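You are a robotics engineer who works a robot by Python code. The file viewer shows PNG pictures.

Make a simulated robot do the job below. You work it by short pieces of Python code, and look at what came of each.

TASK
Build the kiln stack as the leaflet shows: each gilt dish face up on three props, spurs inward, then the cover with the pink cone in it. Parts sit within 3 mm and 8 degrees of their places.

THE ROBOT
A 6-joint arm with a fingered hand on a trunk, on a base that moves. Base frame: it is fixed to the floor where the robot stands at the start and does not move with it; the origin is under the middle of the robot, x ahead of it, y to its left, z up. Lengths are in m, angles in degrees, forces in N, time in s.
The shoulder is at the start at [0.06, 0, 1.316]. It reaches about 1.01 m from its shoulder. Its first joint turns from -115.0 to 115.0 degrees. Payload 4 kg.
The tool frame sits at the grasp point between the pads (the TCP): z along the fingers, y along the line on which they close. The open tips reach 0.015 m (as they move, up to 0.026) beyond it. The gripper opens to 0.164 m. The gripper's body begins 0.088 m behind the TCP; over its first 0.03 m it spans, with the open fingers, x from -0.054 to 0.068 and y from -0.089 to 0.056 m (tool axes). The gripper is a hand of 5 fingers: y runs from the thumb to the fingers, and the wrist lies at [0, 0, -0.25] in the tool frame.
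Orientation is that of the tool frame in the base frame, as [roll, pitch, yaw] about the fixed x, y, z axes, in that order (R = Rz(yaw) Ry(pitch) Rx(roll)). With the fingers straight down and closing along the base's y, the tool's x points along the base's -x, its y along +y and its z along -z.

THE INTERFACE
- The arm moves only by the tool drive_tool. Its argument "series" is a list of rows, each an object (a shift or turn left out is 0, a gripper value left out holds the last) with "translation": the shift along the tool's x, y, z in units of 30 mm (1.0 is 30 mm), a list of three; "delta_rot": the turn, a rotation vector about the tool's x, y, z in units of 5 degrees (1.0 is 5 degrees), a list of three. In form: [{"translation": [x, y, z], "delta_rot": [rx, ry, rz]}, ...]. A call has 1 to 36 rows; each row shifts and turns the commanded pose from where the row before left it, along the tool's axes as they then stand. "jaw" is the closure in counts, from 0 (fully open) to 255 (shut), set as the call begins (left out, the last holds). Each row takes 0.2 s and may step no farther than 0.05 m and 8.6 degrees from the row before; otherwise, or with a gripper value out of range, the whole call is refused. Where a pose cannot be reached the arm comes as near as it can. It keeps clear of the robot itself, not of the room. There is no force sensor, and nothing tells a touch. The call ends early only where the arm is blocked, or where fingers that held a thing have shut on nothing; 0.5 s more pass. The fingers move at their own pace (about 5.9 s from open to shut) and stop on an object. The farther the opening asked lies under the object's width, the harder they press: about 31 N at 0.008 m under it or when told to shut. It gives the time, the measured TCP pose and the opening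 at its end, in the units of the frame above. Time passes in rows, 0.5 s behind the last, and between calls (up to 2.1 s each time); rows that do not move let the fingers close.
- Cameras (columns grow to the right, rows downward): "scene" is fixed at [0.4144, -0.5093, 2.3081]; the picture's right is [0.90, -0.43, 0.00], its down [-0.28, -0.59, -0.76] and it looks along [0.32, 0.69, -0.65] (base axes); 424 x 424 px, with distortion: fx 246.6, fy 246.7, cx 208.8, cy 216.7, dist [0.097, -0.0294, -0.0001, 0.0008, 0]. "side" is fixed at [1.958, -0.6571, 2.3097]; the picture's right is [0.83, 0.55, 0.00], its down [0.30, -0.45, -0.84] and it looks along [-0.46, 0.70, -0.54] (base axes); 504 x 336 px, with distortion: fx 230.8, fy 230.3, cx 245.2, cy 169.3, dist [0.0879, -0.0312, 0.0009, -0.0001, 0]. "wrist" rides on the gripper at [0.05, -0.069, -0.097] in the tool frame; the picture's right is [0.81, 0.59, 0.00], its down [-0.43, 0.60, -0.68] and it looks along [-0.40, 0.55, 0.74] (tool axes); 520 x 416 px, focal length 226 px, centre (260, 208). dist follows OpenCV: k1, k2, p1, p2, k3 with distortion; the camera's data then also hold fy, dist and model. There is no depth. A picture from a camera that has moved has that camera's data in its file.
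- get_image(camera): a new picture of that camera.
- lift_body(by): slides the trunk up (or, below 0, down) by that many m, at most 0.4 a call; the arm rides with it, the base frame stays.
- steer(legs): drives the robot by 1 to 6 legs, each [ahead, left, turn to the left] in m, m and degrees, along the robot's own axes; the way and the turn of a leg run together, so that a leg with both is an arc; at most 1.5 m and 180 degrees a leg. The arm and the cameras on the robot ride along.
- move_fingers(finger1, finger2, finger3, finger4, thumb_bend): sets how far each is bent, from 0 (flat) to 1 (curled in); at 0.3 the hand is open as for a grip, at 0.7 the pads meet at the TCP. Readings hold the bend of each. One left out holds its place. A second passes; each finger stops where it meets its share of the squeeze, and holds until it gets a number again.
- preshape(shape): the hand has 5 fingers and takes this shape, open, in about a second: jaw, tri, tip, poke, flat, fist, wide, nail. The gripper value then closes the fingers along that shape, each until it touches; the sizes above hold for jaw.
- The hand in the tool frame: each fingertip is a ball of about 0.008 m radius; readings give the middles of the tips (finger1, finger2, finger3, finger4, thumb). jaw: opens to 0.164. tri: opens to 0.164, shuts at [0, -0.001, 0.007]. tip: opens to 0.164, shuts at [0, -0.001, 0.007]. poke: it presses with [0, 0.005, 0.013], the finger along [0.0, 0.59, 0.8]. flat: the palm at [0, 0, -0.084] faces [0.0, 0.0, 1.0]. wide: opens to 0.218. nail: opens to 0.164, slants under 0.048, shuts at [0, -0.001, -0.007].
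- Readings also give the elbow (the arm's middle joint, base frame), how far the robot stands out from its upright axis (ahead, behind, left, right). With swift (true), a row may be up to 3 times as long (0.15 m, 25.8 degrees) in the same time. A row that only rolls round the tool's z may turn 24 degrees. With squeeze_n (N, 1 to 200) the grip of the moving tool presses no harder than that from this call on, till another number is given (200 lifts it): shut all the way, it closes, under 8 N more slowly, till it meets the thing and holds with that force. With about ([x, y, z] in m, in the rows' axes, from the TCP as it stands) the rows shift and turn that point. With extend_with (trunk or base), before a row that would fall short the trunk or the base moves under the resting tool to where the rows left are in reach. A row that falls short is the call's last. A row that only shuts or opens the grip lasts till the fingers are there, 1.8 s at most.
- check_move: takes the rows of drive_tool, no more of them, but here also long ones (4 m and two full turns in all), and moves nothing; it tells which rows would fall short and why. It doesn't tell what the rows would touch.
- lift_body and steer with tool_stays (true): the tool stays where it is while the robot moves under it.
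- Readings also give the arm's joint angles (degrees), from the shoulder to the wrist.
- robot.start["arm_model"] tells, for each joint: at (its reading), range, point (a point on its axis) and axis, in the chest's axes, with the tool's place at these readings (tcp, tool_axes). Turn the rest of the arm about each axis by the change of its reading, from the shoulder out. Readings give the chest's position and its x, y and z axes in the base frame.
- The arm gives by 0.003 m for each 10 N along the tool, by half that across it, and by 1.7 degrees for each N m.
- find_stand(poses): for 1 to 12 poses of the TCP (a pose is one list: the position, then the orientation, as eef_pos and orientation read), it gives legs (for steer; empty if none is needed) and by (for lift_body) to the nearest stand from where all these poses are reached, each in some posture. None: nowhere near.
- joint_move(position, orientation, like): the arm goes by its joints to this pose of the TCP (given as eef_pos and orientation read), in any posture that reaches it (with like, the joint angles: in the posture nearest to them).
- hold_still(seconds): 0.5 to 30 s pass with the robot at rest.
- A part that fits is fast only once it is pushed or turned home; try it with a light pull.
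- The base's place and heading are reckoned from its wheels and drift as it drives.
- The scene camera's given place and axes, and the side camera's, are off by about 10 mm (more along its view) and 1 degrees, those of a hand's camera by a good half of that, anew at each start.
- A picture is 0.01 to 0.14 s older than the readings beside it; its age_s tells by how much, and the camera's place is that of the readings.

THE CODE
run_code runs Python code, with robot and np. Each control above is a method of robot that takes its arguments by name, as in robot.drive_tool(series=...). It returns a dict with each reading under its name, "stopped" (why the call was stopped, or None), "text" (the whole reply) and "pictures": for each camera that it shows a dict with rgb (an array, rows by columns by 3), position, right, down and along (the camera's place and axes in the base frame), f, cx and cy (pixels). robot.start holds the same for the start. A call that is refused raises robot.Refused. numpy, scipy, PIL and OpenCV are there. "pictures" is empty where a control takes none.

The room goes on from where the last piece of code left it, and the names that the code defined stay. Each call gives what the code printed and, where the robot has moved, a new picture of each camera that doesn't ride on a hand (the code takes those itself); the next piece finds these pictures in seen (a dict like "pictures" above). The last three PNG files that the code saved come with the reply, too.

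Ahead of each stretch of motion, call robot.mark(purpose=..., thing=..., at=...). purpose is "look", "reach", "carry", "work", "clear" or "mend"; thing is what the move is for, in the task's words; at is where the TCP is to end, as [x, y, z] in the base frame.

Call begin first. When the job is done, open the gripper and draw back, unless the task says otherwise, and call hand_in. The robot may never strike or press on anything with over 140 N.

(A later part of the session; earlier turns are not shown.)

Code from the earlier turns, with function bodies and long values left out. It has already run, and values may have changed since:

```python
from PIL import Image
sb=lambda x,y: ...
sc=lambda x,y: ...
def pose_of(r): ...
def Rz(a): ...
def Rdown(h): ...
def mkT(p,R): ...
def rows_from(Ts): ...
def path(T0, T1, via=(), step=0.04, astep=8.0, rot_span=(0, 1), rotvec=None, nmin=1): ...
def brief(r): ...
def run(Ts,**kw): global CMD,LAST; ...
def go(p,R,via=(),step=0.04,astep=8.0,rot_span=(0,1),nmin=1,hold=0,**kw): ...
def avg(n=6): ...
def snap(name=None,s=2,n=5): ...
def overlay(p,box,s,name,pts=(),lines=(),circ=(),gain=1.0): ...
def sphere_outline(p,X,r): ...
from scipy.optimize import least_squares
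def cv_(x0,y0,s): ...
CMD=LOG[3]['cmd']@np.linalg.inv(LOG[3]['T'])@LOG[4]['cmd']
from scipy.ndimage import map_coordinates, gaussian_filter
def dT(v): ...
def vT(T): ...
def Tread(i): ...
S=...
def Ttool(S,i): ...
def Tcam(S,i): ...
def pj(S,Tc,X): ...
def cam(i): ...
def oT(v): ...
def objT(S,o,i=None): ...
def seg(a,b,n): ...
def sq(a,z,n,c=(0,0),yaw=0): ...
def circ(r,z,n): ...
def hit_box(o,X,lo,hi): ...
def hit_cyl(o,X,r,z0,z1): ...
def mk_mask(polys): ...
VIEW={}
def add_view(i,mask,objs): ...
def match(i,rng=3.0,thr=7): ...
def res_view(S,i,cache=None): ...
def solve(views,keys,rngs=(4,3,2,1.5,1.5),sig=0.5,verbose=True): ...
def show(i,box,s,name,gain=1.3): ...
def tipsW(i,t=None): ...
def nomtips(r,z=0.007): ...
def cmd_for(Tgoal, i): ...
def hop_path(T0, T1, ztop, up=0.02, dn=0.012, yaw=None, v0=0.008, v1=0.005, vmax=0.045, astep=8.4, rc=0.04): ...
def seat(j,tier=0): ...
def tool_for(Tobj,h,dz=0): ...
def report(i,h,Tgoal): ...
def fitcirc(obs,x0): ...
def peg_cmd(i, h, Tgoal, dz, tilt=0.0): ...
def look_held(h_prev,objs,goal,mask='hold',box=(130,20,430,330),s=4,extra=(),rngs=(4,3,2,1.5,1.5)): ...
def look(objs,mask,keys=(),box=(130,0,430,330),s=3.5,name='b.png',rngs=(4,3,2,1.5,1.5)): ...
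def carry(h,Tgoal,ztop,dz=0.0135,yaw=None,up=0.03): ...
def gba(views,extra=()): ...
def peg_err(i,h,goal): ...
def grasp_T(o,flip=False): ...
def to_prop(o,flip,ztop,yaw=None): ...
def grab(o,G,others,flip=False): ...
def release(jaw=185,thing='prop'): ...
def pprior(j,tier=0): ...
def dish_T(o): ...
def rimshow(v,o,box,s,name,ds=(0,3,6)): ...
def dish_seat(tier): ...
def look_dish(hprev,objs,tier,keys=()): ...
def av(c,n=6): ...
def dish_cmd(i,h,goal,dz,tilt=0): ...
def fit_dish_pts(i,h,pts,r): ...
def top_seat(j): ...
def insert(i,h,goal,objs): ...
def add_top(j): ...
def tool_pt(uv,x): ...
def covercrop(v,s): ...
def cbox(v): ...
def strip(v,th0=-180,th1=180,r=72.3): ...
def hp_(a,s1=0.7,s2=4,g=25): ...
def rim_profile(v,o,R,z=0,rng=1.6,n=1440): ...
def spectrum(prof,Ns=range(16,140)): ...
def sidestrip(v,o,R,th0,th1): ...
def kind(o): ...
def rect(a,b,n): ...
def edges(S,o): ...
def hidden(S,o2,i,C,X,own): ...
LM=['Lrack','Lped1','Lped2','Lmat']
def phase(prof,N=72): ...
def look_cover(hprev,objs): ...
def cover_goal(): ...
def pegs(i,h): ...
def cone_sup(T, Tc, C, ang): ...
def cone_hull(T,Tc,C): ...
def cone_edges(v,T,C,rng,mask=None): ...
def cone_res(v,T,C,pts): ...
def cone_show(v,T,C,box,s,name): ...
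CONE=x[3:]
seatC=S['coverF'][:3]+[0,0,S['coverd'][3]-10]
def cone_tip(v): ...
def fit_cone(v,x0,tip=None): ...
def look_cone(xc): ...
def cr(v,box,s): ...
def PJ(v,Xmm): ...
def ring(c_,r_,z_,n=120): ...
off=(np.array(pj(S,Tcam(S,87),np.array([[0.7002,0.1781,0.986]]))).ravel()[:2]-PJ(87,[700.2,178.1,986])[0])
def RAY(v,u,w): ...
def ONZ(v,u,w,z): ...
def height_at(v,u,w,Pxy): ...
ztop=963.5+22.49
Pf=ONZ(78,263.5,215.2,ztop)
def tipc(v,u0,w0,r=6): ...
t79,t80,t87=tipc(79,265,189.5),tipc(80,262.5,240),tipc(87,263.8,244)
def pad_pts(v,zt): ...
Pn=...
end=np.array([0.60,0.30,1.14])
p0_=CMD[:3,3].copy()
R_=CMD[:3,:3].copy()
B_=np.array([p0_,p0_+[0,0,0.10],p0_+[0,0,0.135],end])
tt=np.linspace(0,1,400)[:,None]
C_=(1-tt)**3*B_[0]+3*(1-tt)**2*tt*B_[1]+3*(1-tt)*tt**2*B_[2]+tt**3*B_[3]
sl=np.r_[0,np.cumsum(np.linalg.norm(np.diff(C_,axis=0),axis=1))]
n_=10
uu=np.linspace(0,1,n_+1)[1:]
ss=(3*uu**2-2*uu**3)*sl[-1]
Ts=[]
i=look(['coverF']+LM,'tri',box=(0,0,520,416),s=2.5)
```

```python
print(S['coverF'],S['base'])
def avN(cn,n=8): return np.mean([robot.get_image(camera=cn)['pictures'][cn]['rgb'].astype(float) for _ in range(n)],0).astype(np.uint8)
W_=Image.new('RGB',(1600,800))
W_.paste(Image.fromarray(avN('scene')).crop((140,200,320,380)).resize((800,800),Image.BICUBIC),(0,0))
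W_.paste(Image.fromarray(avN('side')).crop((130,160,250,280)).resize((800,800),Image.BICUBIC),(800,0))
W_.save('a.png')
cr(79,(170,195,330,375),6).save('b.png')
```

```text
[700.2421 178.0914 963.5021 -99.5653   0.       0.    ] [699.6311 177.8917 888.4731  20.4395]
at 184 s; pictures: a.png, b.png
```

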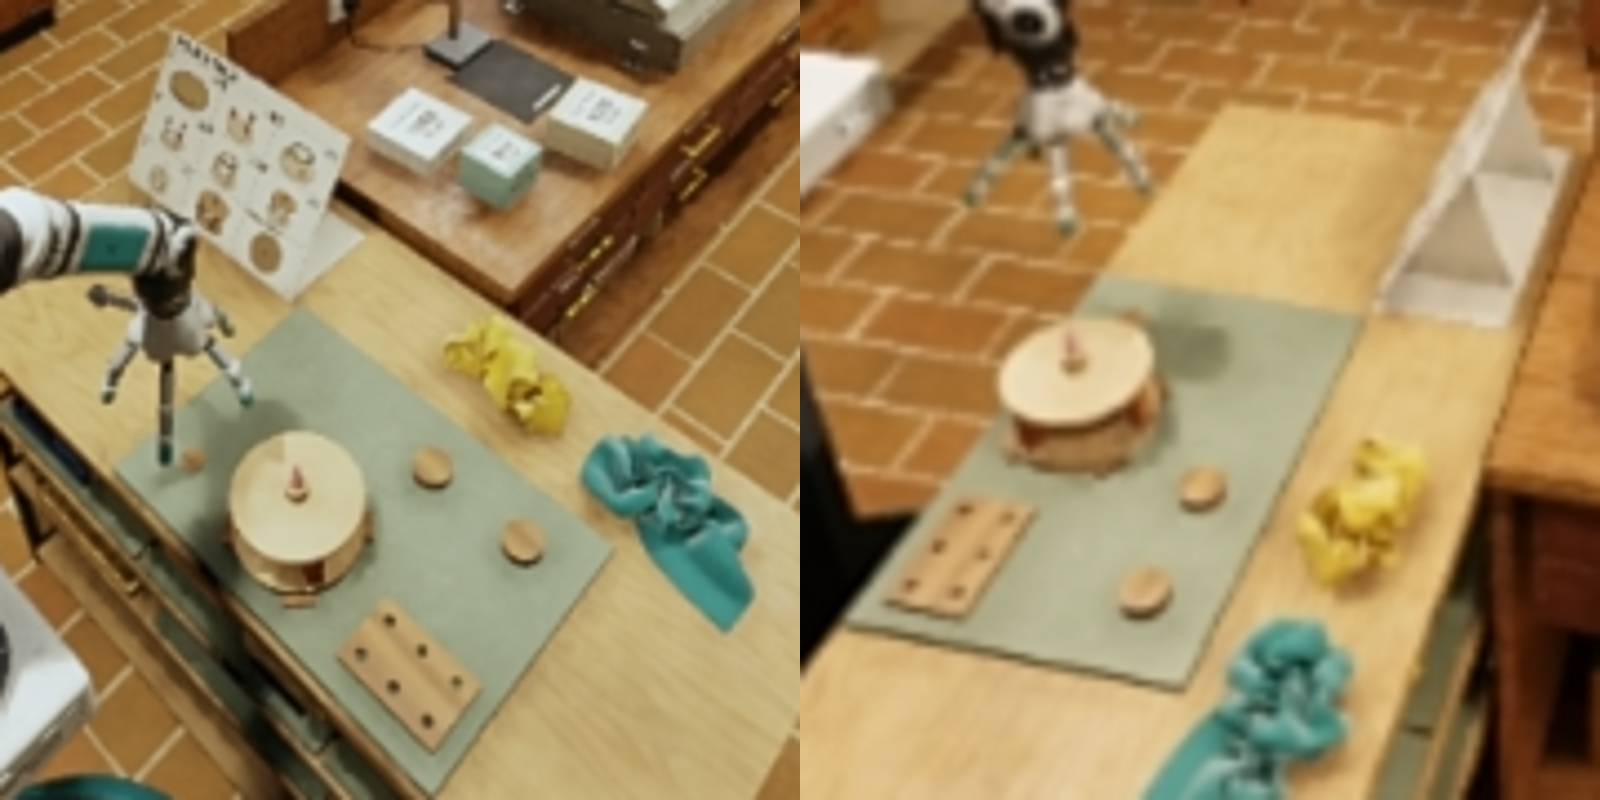

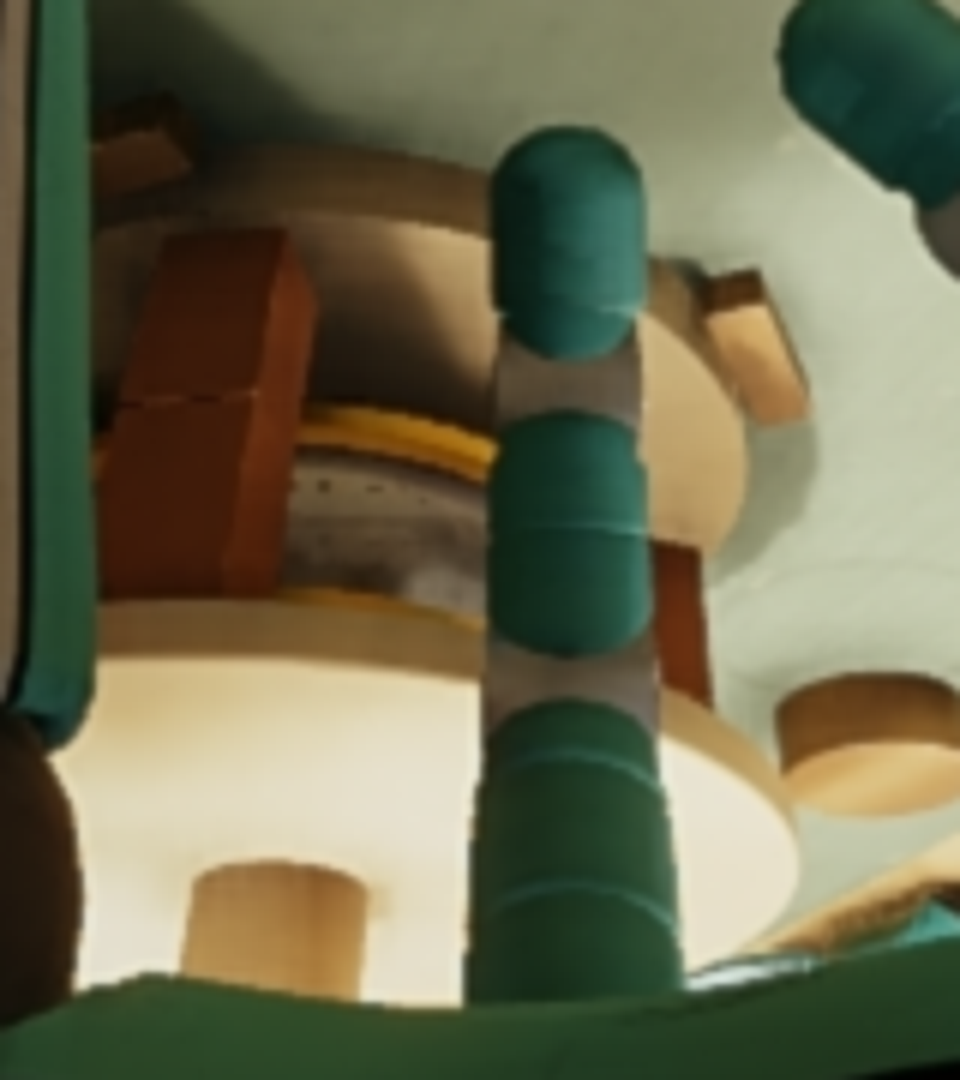

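Request:
hand_in()

```text
Handed in.
```

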